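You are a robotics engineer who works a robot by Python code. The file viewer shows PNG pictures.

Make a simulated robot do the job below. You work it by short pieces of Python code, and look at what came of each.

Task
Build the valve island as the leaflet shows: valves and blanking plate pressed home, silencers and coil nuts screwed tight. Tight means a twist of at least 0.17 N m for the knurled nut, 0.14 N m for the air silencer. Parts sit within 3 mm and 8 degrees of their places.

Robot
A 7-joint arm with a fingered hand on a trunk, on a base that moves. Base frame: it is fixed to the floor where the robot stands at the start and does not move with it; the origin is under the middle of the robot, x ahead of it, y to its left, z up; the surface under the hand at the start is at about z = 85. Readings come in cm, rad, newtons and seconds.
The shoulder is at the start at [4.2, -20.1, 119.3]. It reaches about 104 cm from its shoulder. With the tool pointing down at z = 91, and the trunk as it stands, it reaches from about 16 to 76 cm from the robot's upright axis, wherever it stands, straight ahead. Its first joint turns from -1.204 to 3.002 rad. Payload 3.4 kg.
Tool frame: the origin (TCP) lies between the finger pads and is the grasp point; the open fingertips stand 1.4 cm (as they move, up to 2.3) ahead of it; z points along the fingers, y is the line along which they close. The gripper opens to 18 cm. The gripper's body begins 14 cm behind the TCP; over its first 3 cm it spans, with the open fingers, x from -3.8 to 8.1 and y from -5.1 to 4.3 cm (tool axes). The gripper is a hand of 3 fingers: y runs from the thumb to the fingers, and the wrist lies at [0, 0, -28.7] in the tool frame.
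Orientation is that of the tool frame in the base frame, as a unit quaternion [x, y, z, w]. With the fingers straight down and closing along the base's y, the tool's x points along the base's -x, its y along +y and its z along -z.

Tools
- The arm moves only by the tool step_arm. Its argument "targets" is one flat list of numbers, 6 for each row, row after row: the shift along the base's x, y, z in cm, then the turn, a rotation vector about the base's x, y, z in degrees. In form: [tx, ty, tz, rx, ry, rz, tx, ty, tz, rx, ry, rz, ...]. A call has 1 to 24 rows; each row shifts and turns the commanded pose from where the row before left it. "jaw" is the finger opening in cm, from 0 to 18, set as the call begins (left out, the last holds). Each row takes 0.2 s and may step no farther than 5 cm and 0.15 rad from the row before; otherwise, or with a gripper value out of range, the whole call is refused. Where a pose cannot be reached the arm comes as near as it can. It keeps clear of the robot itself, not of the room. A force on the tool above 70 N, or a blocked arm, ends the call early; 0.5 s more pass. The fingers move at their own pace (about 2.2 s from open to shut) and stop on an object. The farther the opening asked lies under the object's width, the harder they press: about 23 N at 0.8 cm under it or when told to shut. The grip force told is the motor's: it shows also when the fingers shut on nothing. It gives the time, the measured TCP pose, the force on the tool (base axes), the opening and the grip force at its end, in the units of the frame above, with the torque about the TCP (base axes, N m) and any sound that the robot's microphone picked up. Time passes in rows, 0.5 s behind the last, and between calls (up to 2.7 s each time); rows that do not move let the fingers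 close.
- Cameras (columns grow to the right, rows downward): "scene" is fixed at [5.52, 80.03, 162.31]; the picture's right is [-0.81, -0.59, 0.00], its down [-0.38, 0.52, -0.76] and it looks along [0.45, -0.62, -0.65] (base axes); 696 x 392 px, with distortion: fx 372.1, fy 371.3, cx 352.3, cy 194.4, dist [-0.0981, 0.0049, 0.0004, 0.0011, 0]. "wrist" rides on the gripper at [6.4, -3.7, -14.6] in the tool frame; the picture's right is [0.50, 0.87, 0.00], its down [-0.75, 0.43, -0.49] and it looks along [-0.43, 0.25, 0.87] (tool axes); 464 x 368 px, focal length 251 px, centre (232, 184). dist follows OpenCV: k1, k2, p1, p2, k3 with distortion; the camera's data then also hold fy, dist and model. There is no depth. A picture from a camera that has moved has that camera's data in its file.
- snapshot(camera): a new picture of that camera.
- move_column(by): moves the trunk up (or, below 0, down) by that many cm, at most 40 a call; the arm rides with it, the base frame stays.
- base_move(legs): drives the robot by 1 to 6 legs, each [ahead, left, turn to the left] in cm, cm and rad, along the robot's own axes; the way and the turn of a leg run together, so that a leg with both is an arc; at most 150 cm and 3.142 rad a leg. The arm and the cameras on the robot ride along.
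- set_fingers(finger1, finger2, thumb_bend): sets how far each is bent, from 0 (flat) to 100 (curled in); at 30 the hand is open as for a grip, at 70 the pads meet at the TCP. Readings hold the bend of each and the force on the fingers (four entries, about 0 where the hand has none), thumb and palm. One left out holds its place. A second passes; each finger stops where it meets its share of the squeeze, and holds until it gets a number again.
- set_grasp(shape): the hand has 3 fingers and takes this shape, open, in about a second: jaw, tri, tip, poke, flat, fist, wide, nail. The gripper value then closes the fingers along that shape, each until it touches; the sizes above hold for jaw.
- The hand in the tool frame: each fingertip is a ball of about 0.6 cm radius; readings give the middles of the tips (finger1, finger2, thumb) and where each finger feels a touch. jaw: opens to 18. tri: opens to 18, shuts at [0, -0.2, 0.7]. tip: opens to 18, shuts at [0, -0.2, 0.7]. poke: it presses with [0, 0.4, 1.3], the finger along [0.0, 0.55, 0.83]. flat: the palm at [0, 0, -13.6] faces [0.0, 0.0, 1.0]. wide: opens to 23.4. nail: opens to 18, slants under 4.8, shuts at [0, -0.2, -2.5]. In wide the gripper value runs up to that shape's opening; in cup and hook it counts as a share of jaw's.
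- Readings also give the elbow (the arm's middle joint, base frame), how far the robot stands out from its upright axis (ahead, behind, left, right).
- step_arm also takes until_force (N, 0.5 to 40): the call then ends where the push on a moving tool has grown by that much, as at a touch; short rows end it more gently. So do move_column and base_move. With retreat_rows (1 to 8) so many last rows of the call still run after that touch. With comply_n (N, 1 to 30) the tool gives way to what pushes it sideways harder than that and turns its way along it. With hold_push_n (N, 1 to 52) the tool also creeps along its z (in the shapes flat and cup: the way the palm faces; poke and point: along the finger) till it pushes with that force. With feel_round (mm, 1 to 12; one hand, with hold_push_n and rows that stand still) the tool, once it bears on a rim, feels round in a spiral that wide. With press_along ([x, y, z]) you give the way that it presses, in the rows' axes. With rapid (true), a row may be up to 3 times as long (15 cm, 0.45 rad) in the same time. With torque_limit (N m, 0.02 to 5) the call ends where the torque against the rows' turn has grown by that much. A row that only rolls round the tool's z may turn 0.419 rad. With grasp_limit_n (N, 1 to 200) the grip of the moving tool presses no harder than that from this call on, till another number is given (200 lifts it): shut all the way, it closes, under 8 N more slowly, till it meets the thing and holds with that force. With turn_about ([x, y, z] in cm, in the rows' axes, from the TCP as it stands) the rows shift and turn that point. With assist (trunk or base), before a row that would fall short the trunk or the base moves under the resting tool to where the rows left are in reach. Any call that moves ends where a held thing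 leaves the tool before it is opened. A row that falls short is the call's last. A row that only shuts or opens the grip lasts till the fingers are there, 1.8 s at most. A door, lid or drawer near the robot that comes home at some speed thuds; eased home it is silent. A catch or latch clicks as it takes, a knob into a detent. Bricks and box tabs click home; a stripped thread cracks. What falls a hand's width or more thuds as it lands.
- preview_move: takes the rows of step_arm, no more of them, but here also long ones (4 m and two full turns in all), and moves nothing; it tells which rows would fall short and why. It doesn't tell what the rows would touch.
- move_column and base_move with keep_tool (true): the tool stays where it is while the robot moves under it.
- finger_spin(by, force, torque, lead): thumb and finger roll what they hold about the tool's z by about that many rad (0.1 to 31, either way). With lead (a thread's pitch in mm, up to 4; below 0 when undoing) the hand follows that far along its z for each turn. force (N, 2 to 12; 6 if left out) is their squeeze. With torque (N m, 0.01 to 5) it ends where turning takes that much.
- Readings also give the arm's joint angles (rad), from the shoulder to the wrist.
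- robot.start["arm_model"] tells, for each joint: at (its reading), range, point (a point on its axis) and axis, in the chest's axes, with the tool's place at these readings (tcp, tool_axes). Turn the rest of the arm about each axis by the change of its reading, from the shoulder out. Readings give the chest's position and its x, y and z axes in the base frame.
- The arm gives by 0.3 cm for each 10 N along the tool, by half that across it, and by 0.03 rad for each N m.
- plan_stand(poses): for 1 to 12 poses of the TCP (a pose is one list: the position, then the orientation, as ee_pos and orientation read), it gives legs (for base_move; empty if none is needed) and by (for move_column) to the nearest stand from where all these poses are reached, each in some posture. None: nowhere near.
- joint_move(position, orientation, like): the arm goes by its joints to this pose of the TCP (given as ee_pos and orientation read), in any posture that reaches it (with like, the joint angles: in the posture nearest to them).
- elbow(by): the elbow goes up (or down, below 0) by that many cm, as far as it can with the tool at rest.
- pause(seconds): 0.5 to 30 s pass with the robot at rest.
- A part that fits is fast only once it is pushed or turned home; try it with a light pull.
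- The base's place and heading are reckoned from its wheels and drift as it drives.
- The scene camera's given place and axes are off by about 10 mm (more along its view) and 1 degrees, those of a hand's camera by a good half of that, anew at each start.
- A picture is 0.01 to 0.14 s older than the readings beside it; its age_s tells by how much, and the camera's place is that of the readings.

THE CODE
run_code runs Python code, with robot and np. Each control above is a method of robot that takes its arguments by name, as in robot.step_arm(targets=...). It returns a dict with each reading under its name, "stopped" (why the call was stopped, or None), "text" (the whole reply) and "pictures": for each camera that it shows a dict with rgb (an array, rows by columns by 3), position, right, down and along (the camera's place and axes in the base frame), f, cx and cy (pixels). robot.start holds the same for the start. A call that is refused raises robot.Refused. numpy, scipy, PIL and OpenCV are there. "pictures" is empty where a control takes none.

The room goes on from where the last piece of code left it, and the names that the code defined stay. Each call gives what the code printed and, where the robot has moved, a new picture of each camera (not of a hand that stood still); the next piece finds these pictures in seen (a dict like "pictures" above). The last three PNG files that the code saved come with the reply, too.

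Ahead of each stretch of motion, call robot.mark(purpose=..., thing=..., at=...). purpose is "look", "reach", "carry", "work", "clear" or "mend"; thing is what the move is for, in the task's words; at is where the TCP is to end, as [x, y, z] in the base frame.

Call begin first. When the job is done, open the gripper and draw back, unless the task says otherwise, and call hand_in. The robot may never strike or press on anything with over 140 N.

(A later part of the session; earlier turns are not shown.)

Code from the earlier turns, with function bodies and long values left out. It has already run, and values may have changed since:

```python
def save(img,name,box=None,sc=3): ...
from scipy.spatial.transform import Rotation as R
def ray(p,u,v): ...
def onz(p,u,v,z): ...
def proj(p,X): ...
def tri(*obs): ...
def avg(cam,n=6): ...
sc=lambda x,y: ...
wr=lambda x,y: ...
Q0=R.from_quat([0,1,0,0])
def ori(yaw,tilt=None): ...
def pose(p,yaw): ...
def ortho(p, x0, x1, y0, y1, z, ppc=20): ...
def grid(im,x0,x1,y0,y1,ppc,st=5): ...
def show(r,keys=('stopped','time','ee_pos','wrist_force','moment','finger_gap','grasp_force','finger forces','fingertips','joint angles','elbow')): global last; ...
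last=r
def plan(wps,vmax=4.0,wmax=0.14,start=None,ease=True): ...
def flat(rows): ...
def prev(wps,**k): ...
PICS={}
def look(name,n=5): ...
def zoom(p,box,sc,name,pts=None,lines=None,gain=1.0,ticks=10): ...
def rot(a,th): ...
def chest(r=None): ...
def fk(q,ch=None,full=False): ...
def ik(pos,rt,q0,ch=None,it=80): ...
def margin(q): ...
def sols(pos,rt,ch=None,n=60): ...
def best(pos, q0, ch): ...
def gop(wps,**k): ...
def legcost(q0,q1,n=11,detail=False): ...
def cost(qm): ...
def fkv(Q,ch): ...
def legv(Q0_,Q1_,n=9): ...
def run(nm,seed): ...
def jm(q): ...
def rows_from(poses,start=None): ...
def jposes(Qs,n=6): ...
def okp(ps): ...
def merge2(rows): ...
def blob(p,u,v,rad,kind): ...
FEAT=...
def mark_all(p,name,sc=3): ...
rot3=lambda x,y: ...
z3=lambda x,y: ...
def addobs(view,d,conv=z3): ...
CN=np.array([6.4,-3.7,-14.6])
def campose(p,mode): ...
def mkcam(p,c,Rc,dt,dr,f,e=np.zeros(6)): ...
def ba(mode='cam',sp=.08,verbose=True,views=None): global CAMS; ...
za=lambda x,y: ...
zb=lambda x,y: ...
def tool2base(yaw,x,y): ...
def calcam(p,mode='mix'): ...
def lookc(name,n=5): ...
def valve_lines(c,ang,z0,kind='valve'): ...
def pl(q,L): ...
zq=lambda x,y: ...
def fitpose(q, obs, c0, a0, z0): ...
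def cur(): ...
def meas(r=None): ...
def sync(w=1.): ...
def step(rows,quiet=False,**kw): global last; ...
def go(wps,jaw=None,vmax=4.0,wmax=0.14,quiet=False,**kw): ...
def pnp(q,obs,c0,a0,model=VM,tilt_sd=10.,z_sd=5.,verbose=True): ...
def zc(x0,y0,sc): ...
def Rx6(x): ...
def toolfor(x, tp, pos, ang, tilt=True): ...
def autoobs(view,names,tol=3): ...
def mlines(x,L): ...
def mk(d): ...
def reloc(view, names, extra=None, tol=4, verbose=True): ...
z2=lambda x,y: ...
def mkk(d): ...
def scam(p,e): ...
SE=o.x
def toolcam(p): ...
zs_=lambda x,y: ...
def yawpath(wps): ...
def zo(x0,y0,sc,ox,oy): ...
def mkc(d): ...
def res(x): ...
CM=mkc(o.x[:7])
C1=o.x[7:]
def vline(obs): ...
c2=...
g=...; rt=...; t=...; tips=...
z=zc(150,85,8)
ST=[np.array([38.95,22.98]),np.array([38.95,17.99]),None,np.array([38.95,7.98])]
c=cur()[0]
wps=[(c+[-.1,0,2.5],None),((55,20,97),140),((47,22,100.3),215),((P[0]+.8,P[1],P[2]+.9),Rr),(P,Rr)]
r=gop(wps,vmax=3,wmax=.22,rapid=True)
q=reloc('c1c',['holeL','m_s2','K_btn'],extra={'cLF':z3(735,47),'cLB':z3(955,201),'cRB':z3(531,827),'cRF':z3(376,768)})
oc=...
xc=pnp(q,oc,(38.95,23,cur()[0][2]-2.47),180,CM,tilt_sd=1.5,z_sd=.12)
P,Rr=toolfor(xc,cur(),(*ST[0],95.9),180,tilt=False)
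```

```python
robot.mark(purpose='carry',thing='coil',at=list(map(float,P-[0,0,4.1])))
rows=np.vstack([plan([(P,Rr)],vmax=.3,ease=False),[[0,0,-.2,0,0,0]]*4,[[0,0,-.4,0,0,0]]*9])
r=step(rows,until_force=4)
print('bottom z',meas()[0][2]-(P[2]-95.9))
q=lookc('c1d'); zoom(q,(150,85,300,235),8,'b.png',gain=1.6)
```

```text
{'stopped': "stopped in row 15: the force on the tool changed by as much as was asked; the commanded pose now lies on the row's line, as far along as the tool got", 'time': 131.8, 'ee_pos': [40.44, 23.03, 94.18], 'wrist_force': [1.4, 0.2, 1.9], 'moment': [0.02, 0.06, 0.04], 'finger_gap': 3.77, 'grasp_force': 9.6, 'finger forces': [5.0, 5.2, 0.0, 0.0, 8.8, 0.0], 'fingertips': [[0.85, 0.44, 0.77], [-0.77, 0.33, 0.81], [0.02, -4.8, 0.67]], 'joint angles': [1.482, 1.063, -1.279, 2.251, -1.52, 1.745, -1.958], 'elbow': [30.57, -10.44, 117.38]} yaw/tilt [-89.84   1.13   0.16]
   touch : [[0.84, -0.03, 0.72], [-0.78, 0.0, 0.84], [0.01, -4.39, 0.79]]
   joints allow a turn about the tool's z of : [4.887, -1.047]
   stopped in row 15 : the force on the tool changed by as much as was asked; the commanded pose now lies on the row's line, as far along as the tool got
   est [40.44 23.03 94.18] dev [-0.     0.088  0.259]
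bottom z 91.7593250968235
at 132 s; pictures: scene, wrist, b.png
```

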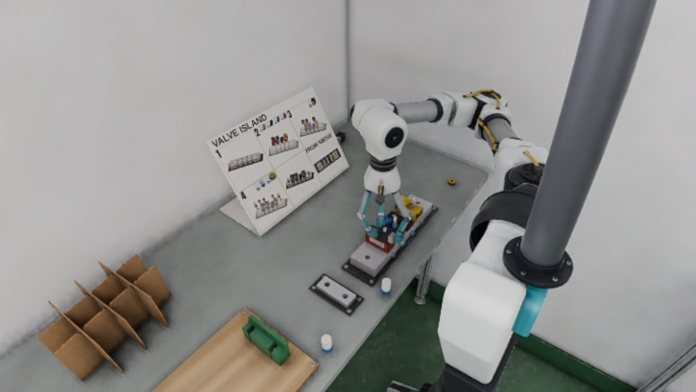

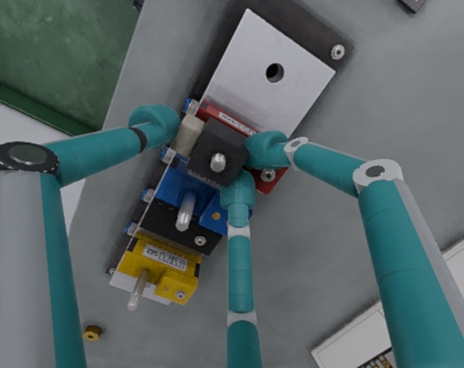

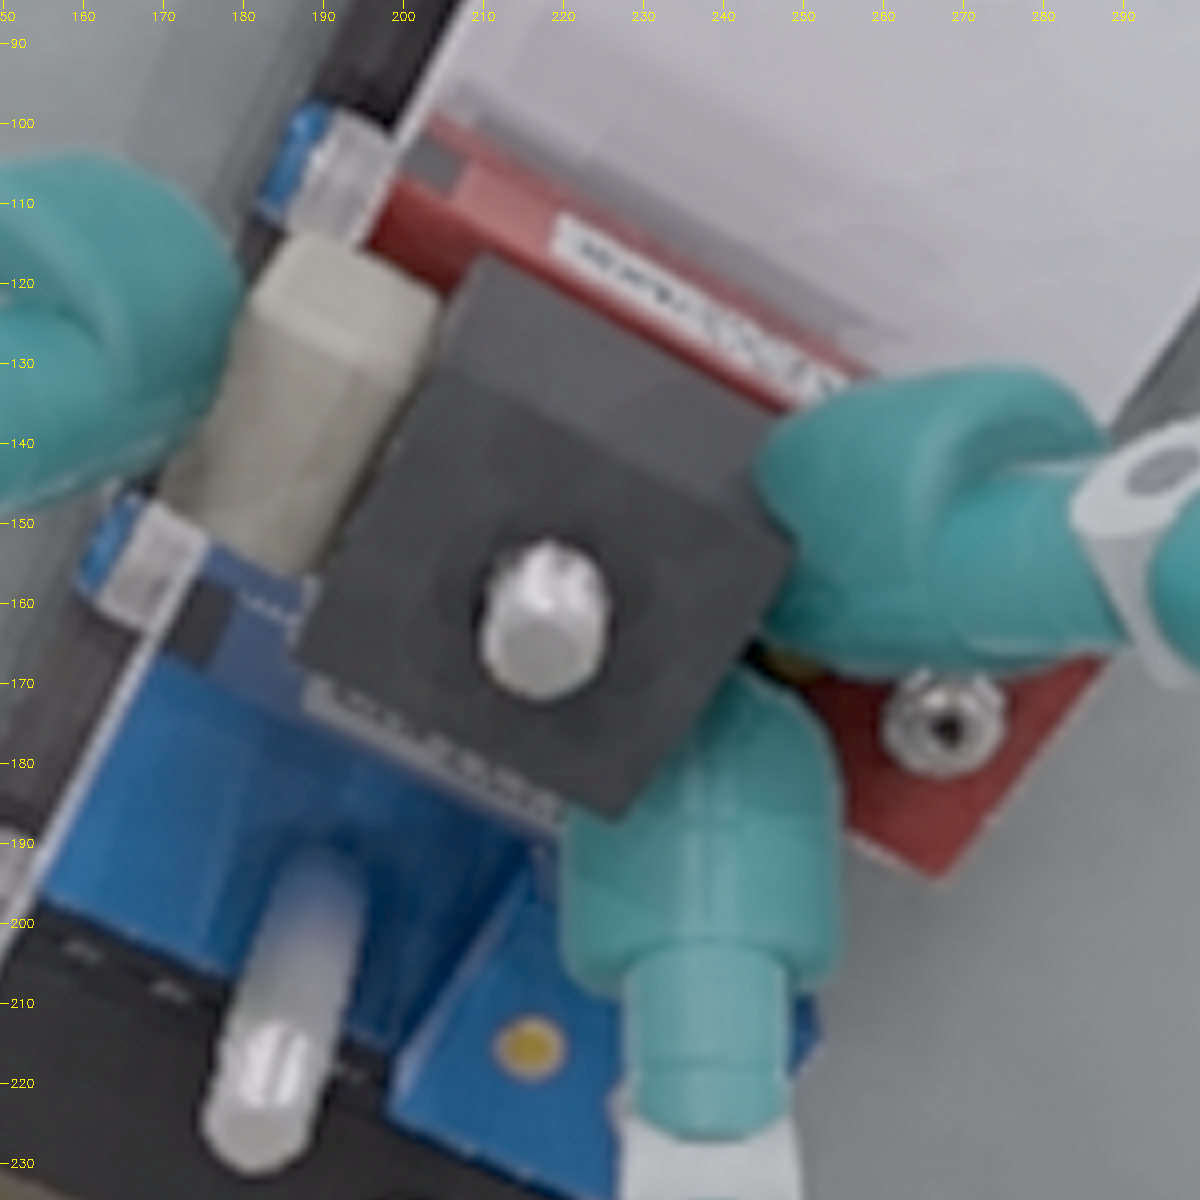

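```python
robot.mark(purpose='clear',thing='coil',at=[42,22,101])
r=robot.set_fingers(finger1=66.5,finger2=66.5,thumb_bend=44); show(r,('stopped','ee_pos','wrist_force','finger forces','fingertips','bend')); sync(.7)
c=cur()[0]
if max(r['finger forces'])<1.5:
    r=gop([(c+[0.05,0,3.5],None),(c+[1.5,-.5,7],None)],vmax=2.5,quiet=True)
    robot.mark(purpose='reach',thing='coil',at=[70.2,-21.4,87.8])
    r=robot.base_move(legs=[[3.9,-4.0,0]]); show(r,('stopped','time','ee_pos','joint angles','elbow','robot x, y, heading','stands out')); sync(1.)
    q=lookc('s2'); zoom(q,(0,0,464,368),3,'a.png',ticks=20,pts=proj(q,[FEAT[k][0] for k in FEAT if k[:2] in('ho','m_','sm','cL','cR','R_','K_','nu','lB','lX')]))
```

```text
{'stopped': None, 'ee_pos': [40.4, 23.04, 94.14], 'wrist_force': [-0.5, -0.1, 0.1], 'finger forces': [0.0, 0.1, 0.0, 0.1, 0.0, 0.0], 'fingertips': [[1.43, 0.74, 0.72], [-1.41, 0.7, 0.71], [0.1, -6.41, 0.65]], 'bend': [66.0, 66.0, 44.0]} yaw/tilt [-89.84   1.13   0.16]
   mean force : [0.5, -0.03, 0.5]
{'stopped': None, 'time': 135.0, 'ee_pos': [45.83, 19.1, 101.26], 'joint angles': [1.592, 1.016, -1.201, 2.166, -1.389, 1.868, -1.969], 'elbow': [36.0, -13.11, 119.33], 'robot x, y, heading': [9.3, 38.43, 0.001], 'stands out': [48.5, 28.5, 25.6, 59.3]} yaw/tilt [-89.84   1.05  -0.08]
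at 135 s; pictures: scene, wrist, a.png
```

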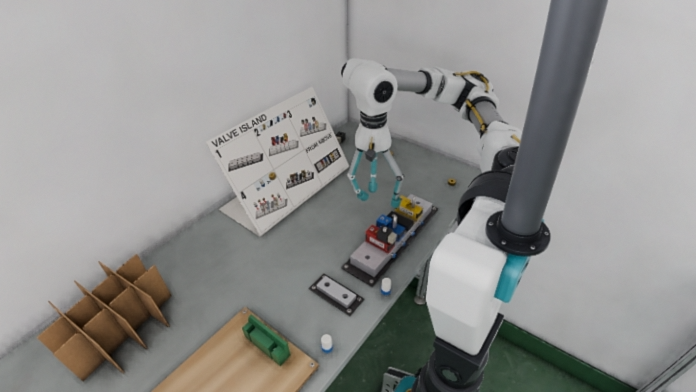

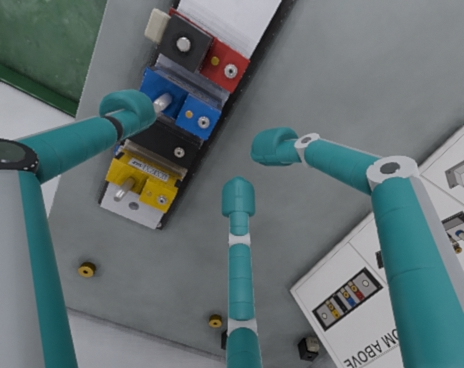

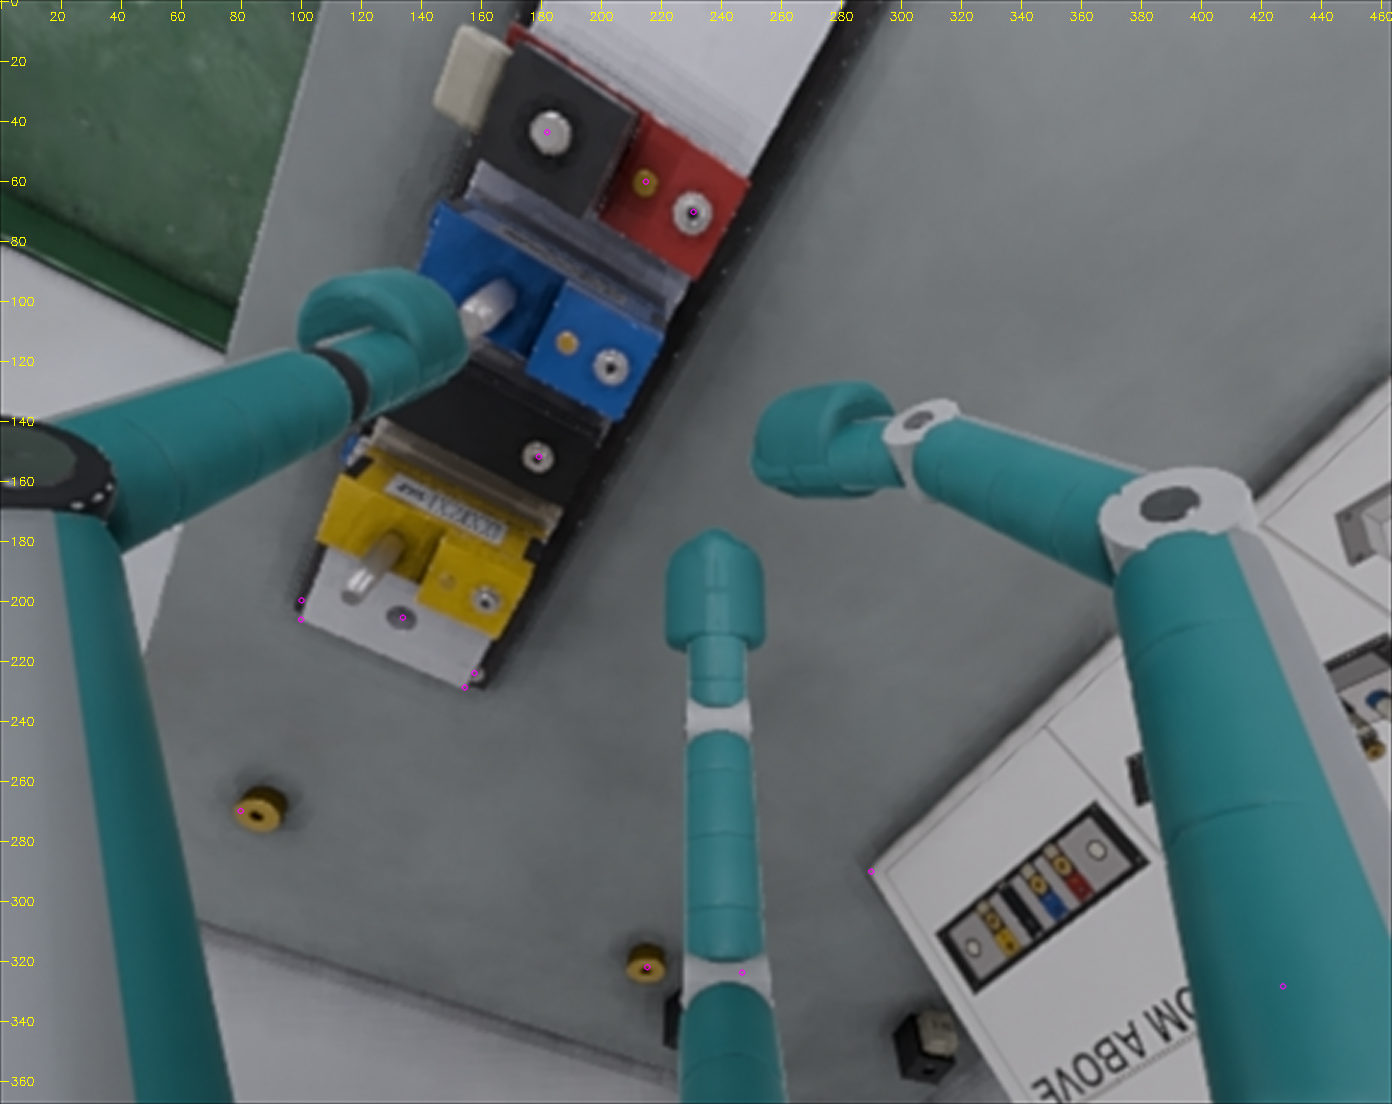

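```python
FEAT['B_btn']=(np.array([42.88,17.99,92.82]),.6,'white')
q=reloc('s2',['holeR','K_btn','R_btn','R_led','B_btn'],extra={'lBR':z3(868,872)})
FEAT['Y_btn']=(tri((q,*blob(q,*z3(486,599),5,'white')),(CAMS['y4'],*zc(160,85,8)(296,1005)))[0],.6,'white'); print(FEAT['Y_btn'][0])
print('nutA',tri((q,*z3(257,815)),(CAMS['W0'],*z3(867,94)),(CAMS['c1c'],*z3(318,930))))
h=np.radians(c2[3]); g=c2[:2]+3.47*np.array([np.cos(h),np.sin(h)]); print(g)
robot.mark(purpose='reach',thing='coil',at=[g[0],g[1],87.8])
r=gop([((58,-3,100),269),((69.5,-19.5,96),c2[3]+270),((g[0],g[1],91.5),c2[3]+270)],vmax=4.2)
print(r['stands out'])
q=lookc('c2a'); t,rt=cur(); tips=t+rt.apply(np.array(last['fingertips']))
zoom(q,(100,40,310,240),6,'a.png',pts=proj(q,np.vstack([Rx6([0,0,0,c2[3],0,0]).apply(list(CM.values()))+c2[:3],tips])),gain=1.6)
```

```text
reloc [0.007 0.033 0.019] [0.028 0.008 0.114] {'holeR': [-0.1, 0.0], 'K_btn': [-0.1, -0.1], 'R_btn': [0.1, 0.0], 'R_led': [-0.3, 0.0], 'B_btn': [0.2, 0.1], 'lBR': [0.3, -0.1]}
[42.834  8.032 92.827]
nutA (array([ 37.41 , -16.938,  86.325]), [0.05, 0.04, 0.03])
[ 71.8   -21.534]
Traceback (most recent call last):
  File "code81", line 8, in <module>
    r=gop([((58,-3,100),269),((69.5,-19.5,96),c2[3]+270),((g[0],g[1],91.5),c2[3]+270)],vmax=4.2)
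  File "code15", line 13, in gop
    if not t.startswith('every row is in reach'): raise Exception(t)
                                                  ^^^^^^^^^^^^^^^^^^
Exception: would fall short: row 10, 11, 12, 13, 14 (row 10: joint 7 at its end (1 is at the shoulder); short by 3.6 cm and 0.0 rad; another posture of the arm reaches the last pose; with assist the robot looks for a place from which the rows are in reach)
fingertips at the last pose, as now bent (base frame): [[72.6, -20.7, 90.8], [72.5, -23.3, 90.8], [65.4, -21.6, 90.7]]
at 135 s; pictures: scene, wrist
```

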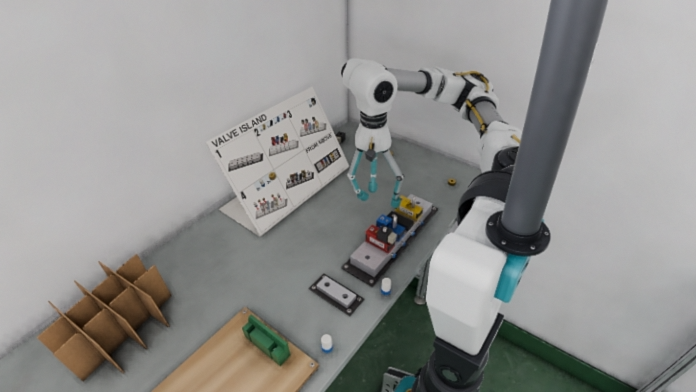

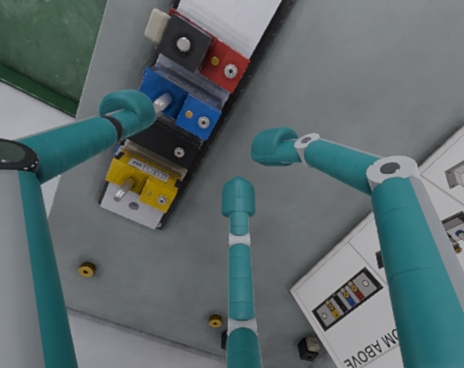

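```python
Sx=scam(avg('scene',6),SE)
p_,M_,pts,axs=fk(last['joint angles'],chest(),True); print(p_,pts[5],axs[5])
L=[(pts[5]-12*axs[5],pts[5]+12*axs[5]),(pts[5],p_),(pts[4],pts[5])]
t,rt=cur(); cam=t+rt.apply(CN); rad=rt.apply([.866,-.5,0])
zoom(Sx,(310,30,480,220),6,'a.png',lines=pl(Sx,L),pts=proj(Sx,[pts[5]+k*axs[5] for k in range(-12,13,3)]+[cam+k*rad for k in (0,2,4)]))
for yw,xy_ in ((86.8,(66.8,-21.3)),(-93.2,(71.8,-21.5)),(176.8,(68.3,-21.3)),(-3.2,(68.3,-21.3))):
    q_,e,el=ik((*xy_,88),ori(yw),[1.5,1,-1.5,.9,-1.6,1.5,0],chest()); print(yw,q_,e,el)
```

```text
[ 45.66   19.315 101.438] [ 46.172  19.447 130.164] [-0.923  0.385  0.015]
86.8 [ 1.541  1.162 -1.488  0.916 -1.598  1.54  -0.188] 4.5308606312725414e-06 [ 31.534 -16.042 117.923]
-93.2 [ 1.558  0.98  -1.48   0.618 -1.617  1.546  2.836] 3.465545652072796e-05 [ 37.382 -12.165 117.772]
176.8 [ 1.55   1.113 -1.495  0.84  -1.598  1.54  -1.786] 4.970777484440229e-06 [ 33.188 -15.099 117.917]
-3.2 [ 1.543  1.113 -1.482  0.84  -1.605  1.543  1.356] 1.9251413322505058e-06 [ 33.185 -15.096 117.825]
at 135 s; pictures: a.png
```

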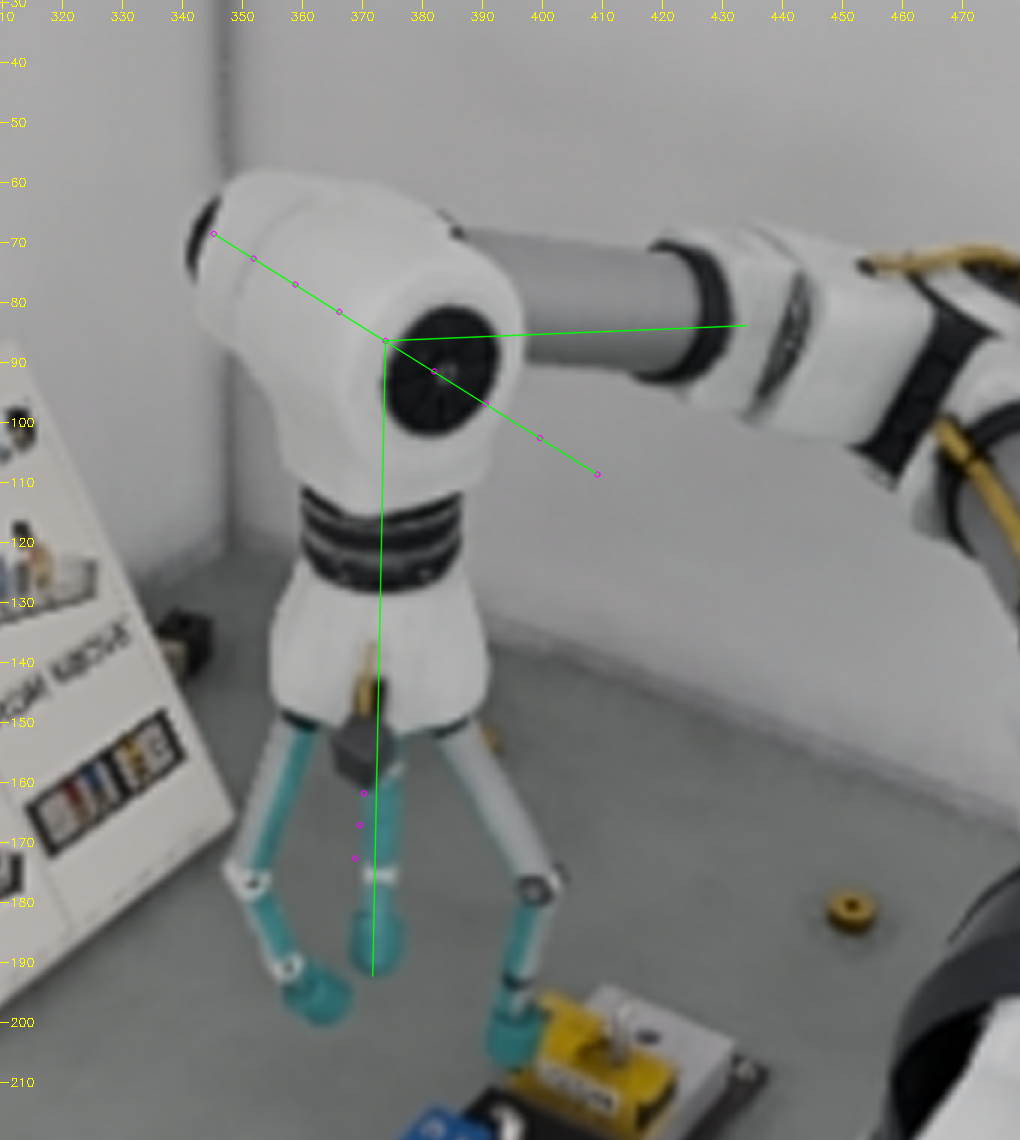

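```python
def lean(yaw,axis_deg,ang):
    a=np.radians(axis_deg); return ori(yaw,[ang*np.cos(a),ang*np.sin(a),0])
h=np.radians(c2[3]); g=c2[:2]-1.62*np.array([np.cos(h),np.sin(h)])+[0,.12]; RC=lean(c2[3]+90,c2[3],-10); print(g)
robot.mark(purpose='reach',thing='coil',at=[g[0],g[1],87.9])
hov=np.array([g[0],g[1],87.9])-3.7*RC.apply([0,0,1])
wps=[((53,4,100.5),195),((61,-12,99),lean(120,0,-7)),((66,-19,95.5),RC),(hov,RC)]
for p_,r_ in wps:
    r_=ori(r_) if np.isscalar(r_) else r_
    q_,e,el=ik(p_,r_,[1.5,1,-1.5,1.2,-1.6,1.5,0],chest()); _,_,pts,axs=fk(q_,chest(),True); print((pts[5]-12*axs[5]).round(1),el.round(1))
r=gop(wps,vmax=4.2,wmax=.24,rapid=True)
print(r['stands out'],r['robot x, y, heading'][1]-r['stands out'][3])
q=lookc('c2a'); t,rt=cur(); tips=t+rt.apply(np.array(last['fingertips']))
zoom(q,(130,60,340,260),6,'a.png',pts=proj(q,np.vstack([Rx6([0,0,0,c2[3],0,0]).apply(list(CM.values()))+c2[:3],tips])),gain=1.6)
```

```text
[ 66.718 -21.127]
[ 59.8  -5.9 129.2] [ 26.4 -18.3 121. ]
[ 62.8 -20.3 129. ] [ 27.2 -18.  121.3]
[ 65.7 -25.8 125.9] [ 30.8 -16.4 120.8]
[ 66.1 -27.3 121.9] [ 31.4 -16.2 119.6]
{'stopped': None, 'time': 139.4, 'ee_pos': [66.89, -20.78, 91.27], 'wrist_force': [-0.1, 1.0, 0.9], 'moment': [0.0, 0.02, -0.02], 'finger_gap': 5.85, 'grasp_force': 0.0, 'finger forces': [0.1, 0.1, 0.0, 0.1, 0.0, 0.1], 'fingertips': [[1.33, 0.65, 0.67], [-1.41, 0.7, 0.71], [0.1, -6.41, 0.65]], 'joint angles': [1.468, 1.157, -1.251, 1.105, -1.888, 1.684, -0.035], 'elbow': [31.3, -15.43, 117.66]} yaw/tilt [ 87.     1.   -10.12]
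   joints allow a turn about the tool's z of : [2.967, -2.967]
   est [ 66.782 -20.545  91.489] dev [ 0.136 -0.294 -0.274]
[66.8, 28.6, 25.7, 65.3] -26.909999999999997
at 139 s; pictures: scene, wrist, a.png
```

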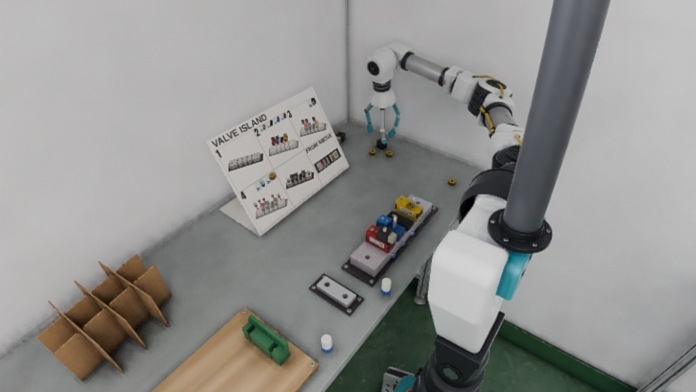

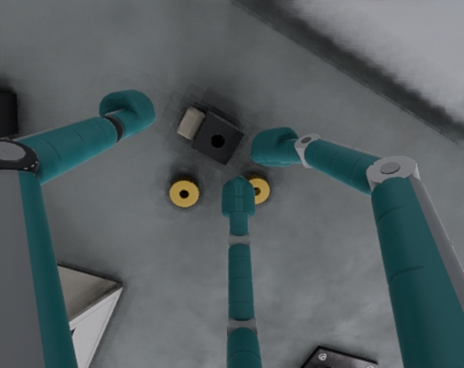

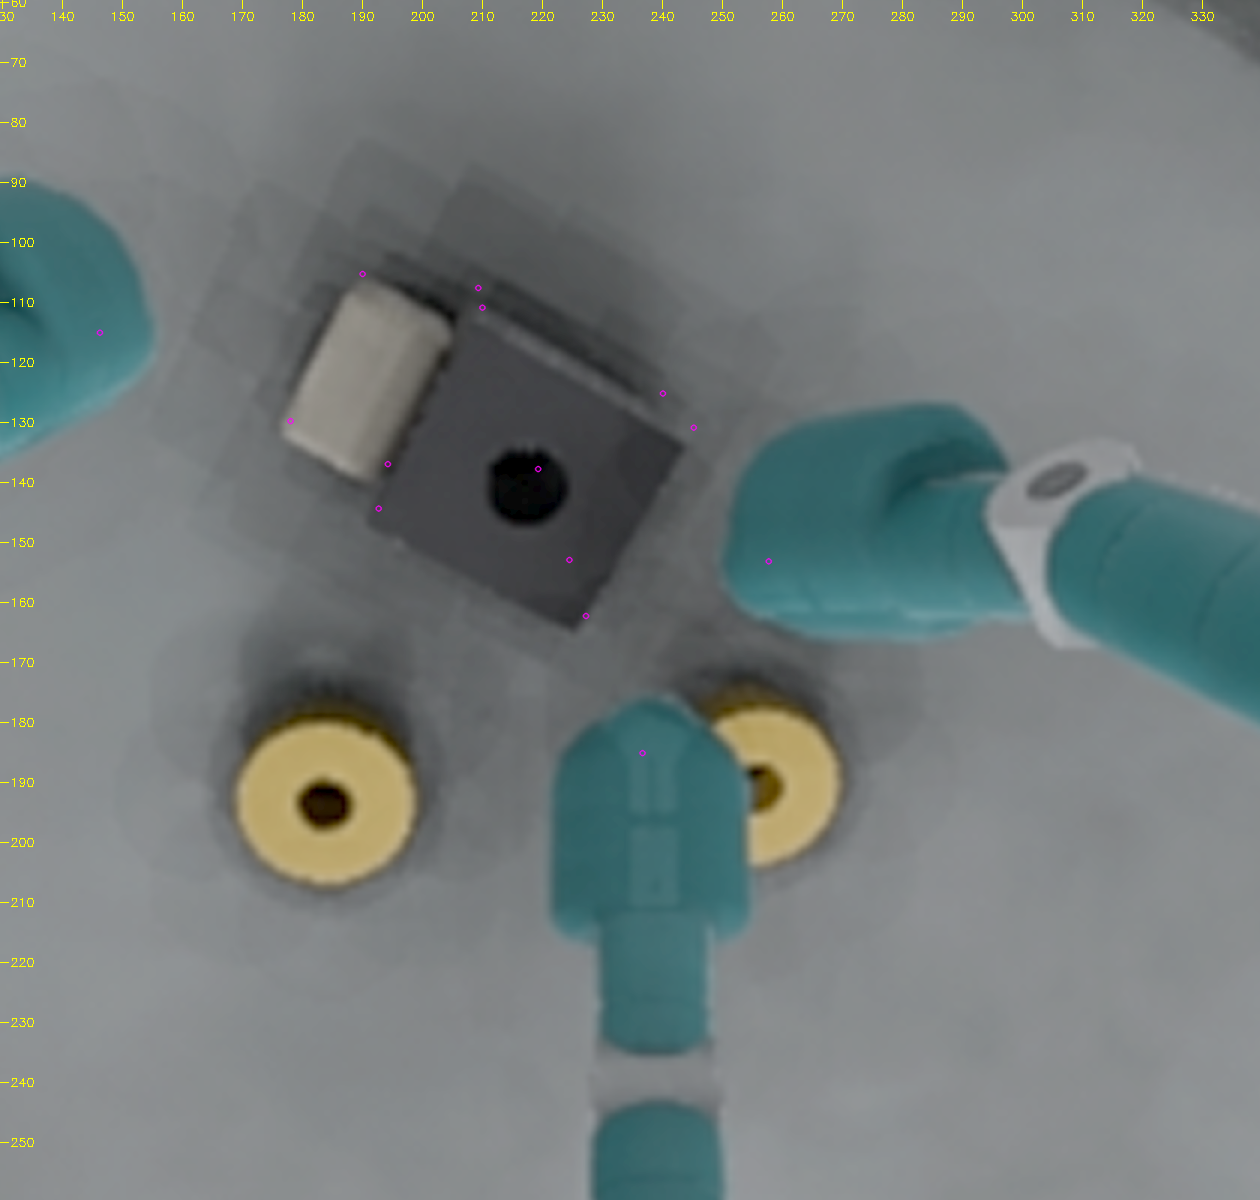

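```python
z=zc(130,60,6); oc={k:z(*v) for k,v in {'hole':(528,486),'f-':(469,323),'f+':(366,522),'r-':(685,449),'r+':(577,633),'c+':(279,433),'c-':(353,286)}.items()}
c2=pnp(q,oc,(68.3,-21.3,85.29),-3,CM,tilt_sd=.01,z_sd=.12)
print('nutB',onz(q,*z(325,803),86.35),onz(q,*z(755,787),86.35),'dia',181/6/q['f']*np.dot(onz(q,*z(325,803),86.35)-q['position'],q['along']))
h=np.radians(c2[3]); g=c2[:2]-1.62*np.array([np.cos(h),np.sin(h)])+[0,.12]; RC=lean(c2[3]+90,c2[3],-10); zt=c2[2]+2.62; print(g,zt)
r=go([((g[0],g[1],zt),RC)],vmax=1.0,quiet=True)
r=robot.set_fingers(finger1=70,finger2=70,thumb_bend=62); show(r); print(r['bend'])
q=lookc('c2b'); zoom(q,(150,85,300,235),8,'a.png',gain=1.6)
```

```text
pnp [ 68.38  -21.119  85.421  -4.025  -0.      0.   ] res [-0.1 -0.1  0.7  0.   0.1  0.1 -0.2 -0.5 -0.6 -0.   0.   0.2  0.   0.3]
nutB [ 68.805 -15.389  86.35 ] [ 63.165 -18.169  86.35 ] dia 2.610126391999834
[ 66.764 -20.885] 88.04081982922847
{'stopped': None, 'time': 142.2, 'ee_pos': [66.85, -21.08, 88.01], 'wrist_force': [-0.1, -1.0, 0.8], 'moment': [-0.02, 0.03, 0.02], 'finger_gap': 3.75, 'grasp_force': 10.2, 'finger forces': [5.2, 5.1, 0.0, 0.0, 9.9, 0.0], 'fingertips': [[0.68, 0.44, 0.77], [-0.64, 0.43, 0.81], [0.02, -4.73, 0.74]], 'joint angles': [1.408, 1.159, -1.257, 1.094, -1.88, 1.616, -0.016], 'elbow': [30.68, -15.91, 116.94]} yaw/tilt [85.98  0.59 -9.8 ]
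   mean force : [0.15, -0.13, 0.4]
   touch : [[0.72, -0.03, 0.78], [-0.7, -0.16, 0.75], [-0.01, -4.49, 0.78]]
[69.0, 69.0, 52.0]
at 142 s; pictures: scene, wrist, a.png
```

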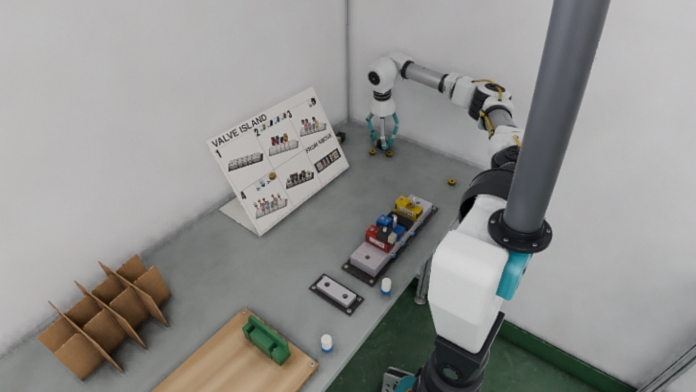

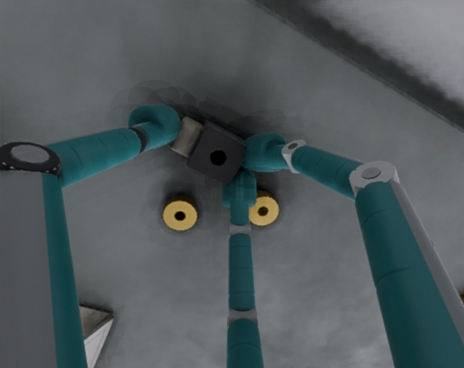

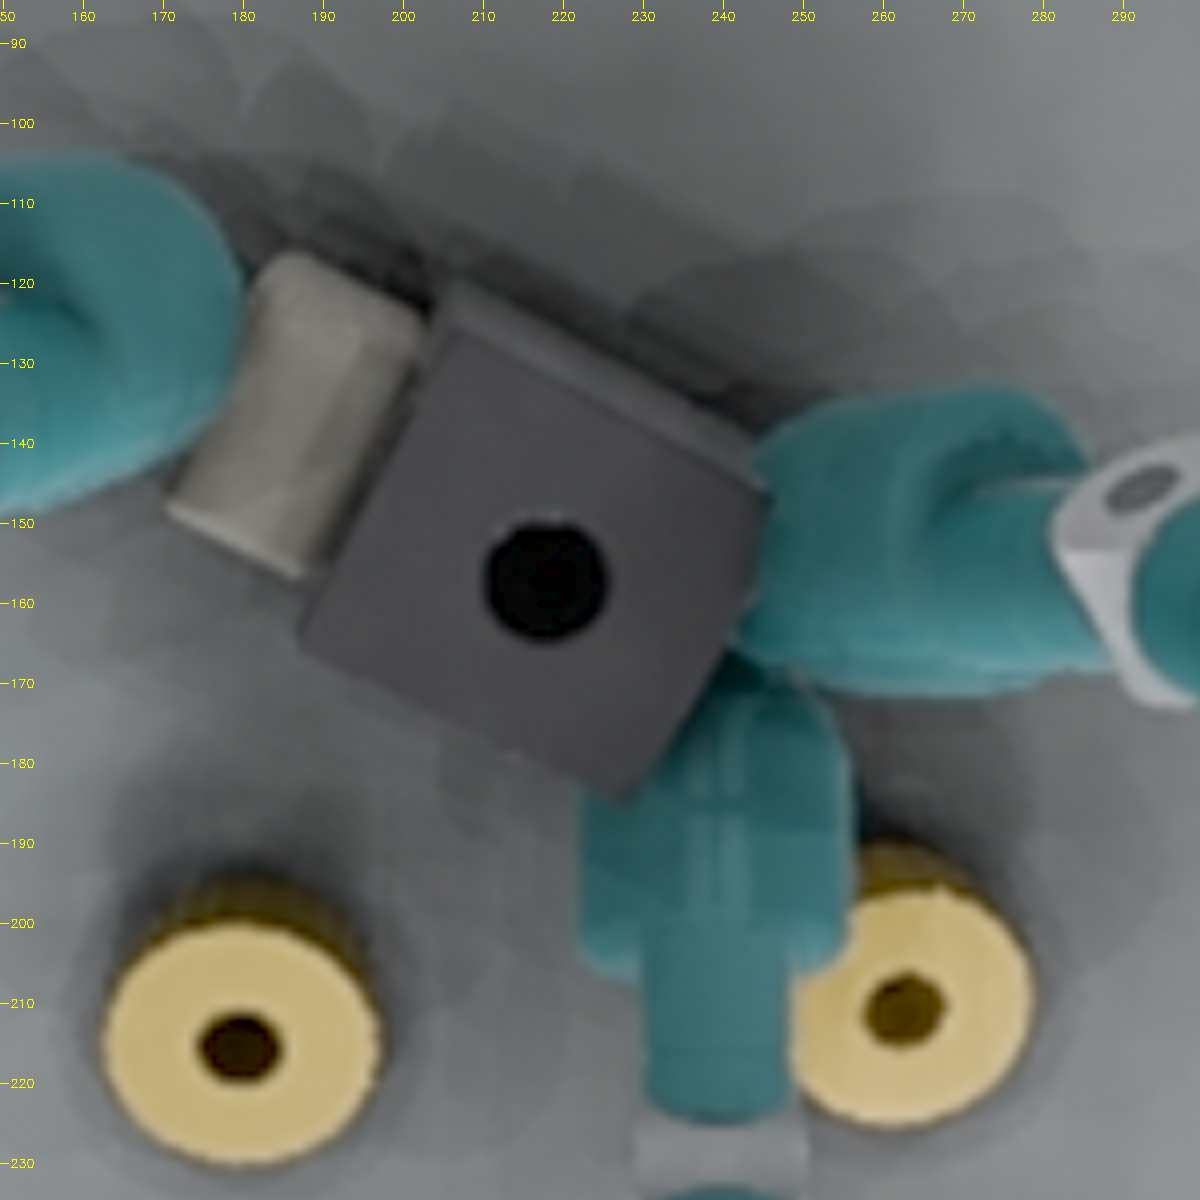

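```python
z=zc(150,85,8); oc={k:z(*v) for k,v in {'hole':(547,581),'f-':(457,331),'f+':(296,641),'r-':(774,496),'r+':(626,806),'fb-':(445,277),'c+':(164,511)}.items()}
xc=pnp(q,oc,(68.3,-21.2,85.38),-4,CM,tilt_sd=1.0,z_sd=.12); DZ=cur()[0][2]-xc[2]
ST[1]=np.array([39.0,17.98])
P,Rr=toolfor(xc,PICS['c2b']['tcp'],(*ST[1],96.4),180,tilt=False); print(P,(Rr*Q0.inv()).as_euler('zyx',degrees=True))
robot.mark(purpose='carry',thing='coil',at=list(map(float,P)))
c,R0=cur(); Rz=lambda a:R.from_euler('z',a,degrees=True)
wps=[(c+[0,.3,2.8],R0),((62,-13,96),Rz(30)*R0),((53,4,100),Rz(105)*R0),((44,16,100.3),Rz(168)*R0),((P[0]+.6,P[1]-.2,P[2]+.8),Rr),(P,Rr)]
r=gop(wps,vmax=3.8,wmax=.22,rapid=True)
q=lookc('c2c'); zoom(q,(0,0,464,368),3,'a.png',ticks=20,pts=proj(q,[FEAT[k][0] for k in FEAT if k[:2] in('ho','m_','sm','cL','cR','R_','K_','B_','Y_')]))
zoom(q,(150,85,300,235),8,'b.png',gain=1.6)
```

```text
pnp [ 68.335 -21.149  85.033  -2.795   0.128  -0.792] res [-0.2 -0.6 -0.7 -0.1  0.1  0.4  1.8  1.1 -0.  -1.2  0.3  0.5 -1.1 -0. ]
[40.598 17.857 99.394] [-91.223  -0.177   9.978]
{'stopped': None, 'time': 146.2, 'ee_pos': [40.65, 17.68, 99.34], 'wrist_force': [0.1, 0.0, -0.1], 'moment': [0.04, 0.01, 0.0], 'finger_gap': 3.71, 'grasp_force': 10.1, 'finger forces': [5.1, 5.1, 0.1, 0.0, 9.9, 0.1], 'fingertips': [[0.58, 0.22, 0.72], [-0.65, 0.25, 0.73], [0.05, -4.85, 0.82]], 'joint angles': [1.466, 1.304, -1.141, 2.339, -1.333, 1.642, -2.061], 'elbow': [26.07, -18.05, 118.85]} yaw/tilt [-91.22  -0.03  10.14]
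   touch : [[0.61, -0.1, 0.81], [-0.65, -0.08, 0.74], [-0.05, -4.5, 0.74]]
   joints allow a turn about the tool's z of : [5.061, -0.873]
   est [40.608 17.822 99.383] dev [ 0.052 -0.177 -0.054]
at 146 s; pictures: scene, wrist, a.png, b.png
```

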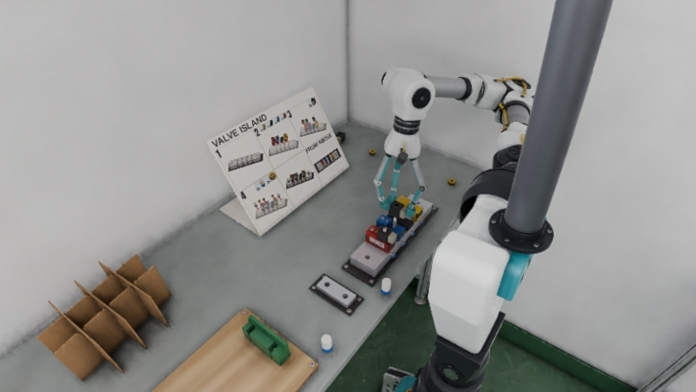

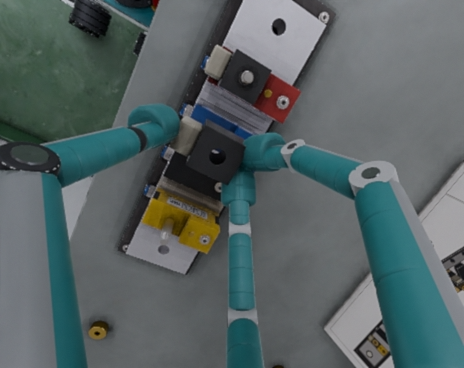

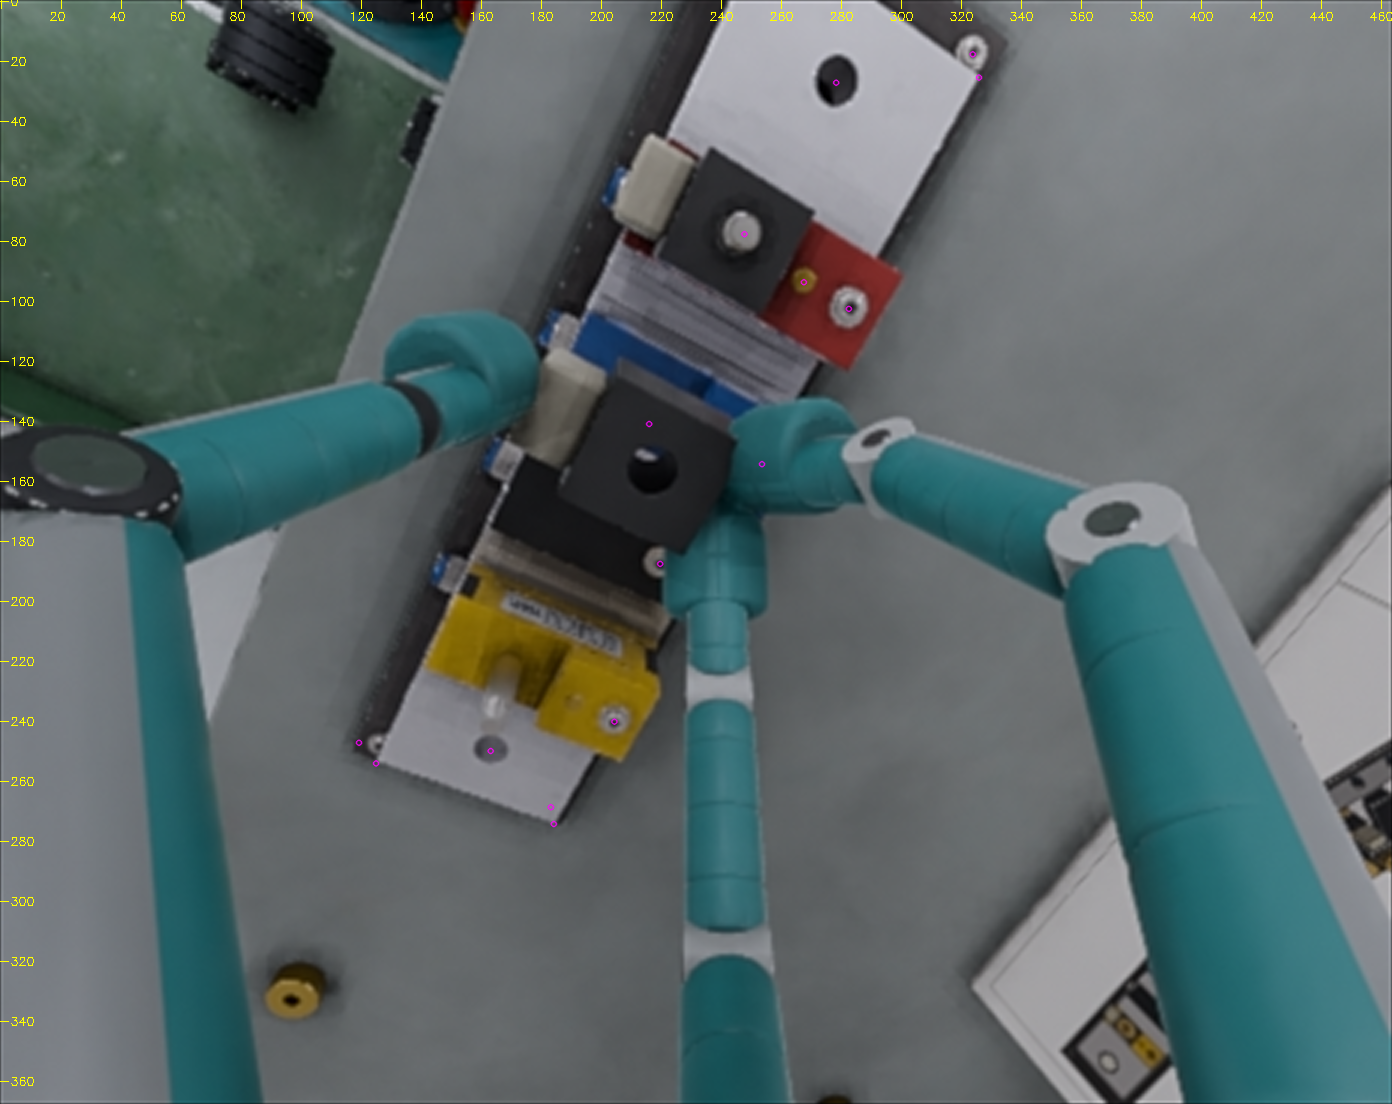

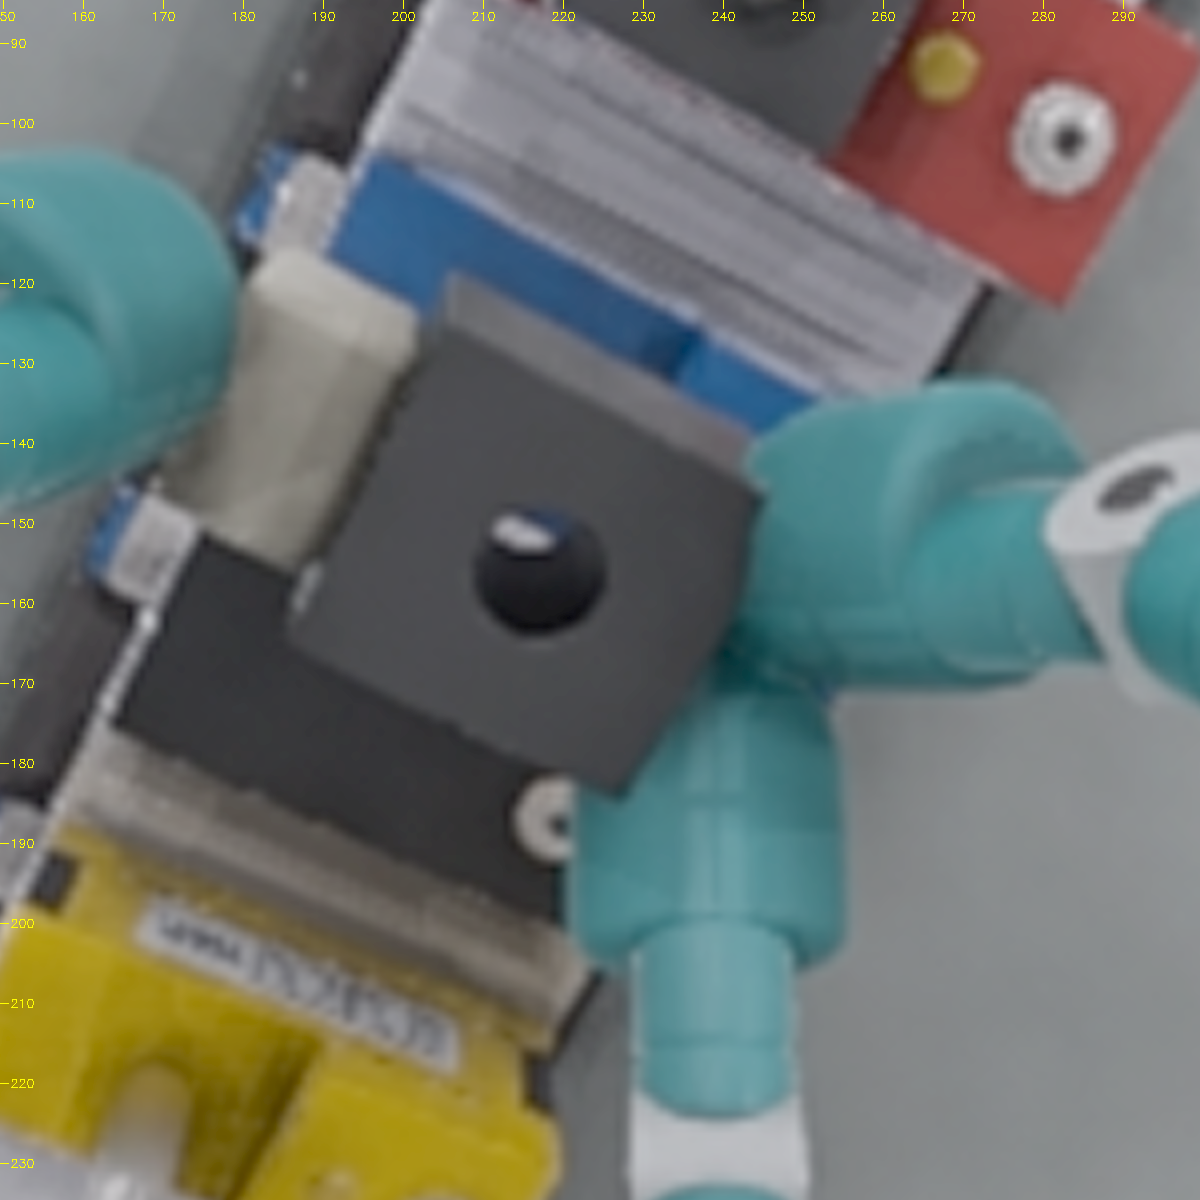

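```python
q=reloc('c2c',['holeL','holeR','m_s2','R_btn','R_led','Y_btn'],extra={'cRB':z3(556,824),'cRF':z3(376,762)})
oc={k:z(*v) for k,v in {'hole':(540,572),'f-':(449,329),'f+':(286,633),'r+':(622,799),'fb-':(451,268),'c+':(158,501)}.items()}
xc=pnp(q,oc,(39,18,cur()[0][2]-2.68),180,CM,tilt_sd=1.5,z_sd=.1)
P,Rr=toolfor(xc,cur(),(*ST[1],95.95),180,tilt=False); print(P,(Rr*Q0.inv()).as_euler('zyx',degrees=True))
```

```text
reloc [-0.016 -0.121  0.098] [ 0.195 -0.026  0.002] {'holeL': [-0.3, 0.6], 'holeR': [0.2, 0.3], 'm_s2': [1.7, -1.8], 'R_btn': [-0.0, 0.1], 'R_led': [-0.4, 0.2], 'Y_btn': [0.3, 0.0], 'cRB': [-0.7, -0.5], 'cRF': [0.0, -0.0]}
pnp [ 39.031  17.801  96.635 179.119   1.738   0.366] res [ 0.2  0.2  0.1 -0.4  0.6  0.5 -0.3 -0.4  0.3  0.3 -0.9 -0.1]
[40.577 18.025 98.698] [-90.354   0.006  10.011]
at 146 s; pictures: none, as the robot has not moved
```

```python
robot.mark(purpose='carry',thing='coil',at=list(map(float,P-[0,0,4.15])))
rows=np.vstack([plan([(P,Rr)],vmax=.3,ease=False),[[0,0,-.2,0,0,0]]*4,[[0,0,-.4,0,0,0]]*9])
r=step(rows,until_force=4)
print('bottom z',meas()[0][2]-(P[2]-95.95))
q=lookc('c2d'); zoom(q,(150,85,300,235),8,'b.png',gain=1.6)
```

```text
{'stopped': "stopped in row 16: the force on the tool changed by as much as was asked; the commanded pose now lies on the row's line, as far along as the tool got", 'time': 150.2, 'ee_pos': [40.55, 17.84, 94.56], 'wrist_force': [0.6, 0.5, 1.6], 'moment': [-0.01, 0.05, 0.02], 'finger_gap': 3.73, 'grasp_force': 10.3, 'finger forces': [5.2, 5.3, 0.1, 0.0, 9.8, 0.0], 'fingertips': [[0.58, 0.22, 0.72], [-0.65, 0.25, 0.73], [0.05, -4.85, 0.82]], 'joint angles': [1.365, 1.319, -1.189, 2.363, -1.447, 1.557, -2.094], 'elbow': [25.55, -18.22, 117.54]} yaw/tilt [-90.42   0.21   9.98]
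   touch : [[0.63, -0.16, 0.71], [-0.62, -0.06, 0.72], [-0.03, -4.54, 0.87]]
   joints allow a turn about the tool's z of : [5.061, -0.873]
   stopped in row 16 : the force on the tool changed by as much as was asked; the commanded pose now lies on the row's line, as far along as the tool got
   est [40.55 17.84 94.56] dev [-0.027 -0.185  0.262]
bottom z 91.812039939009
at 150 s; pictures: scene, wrist, b.png
```

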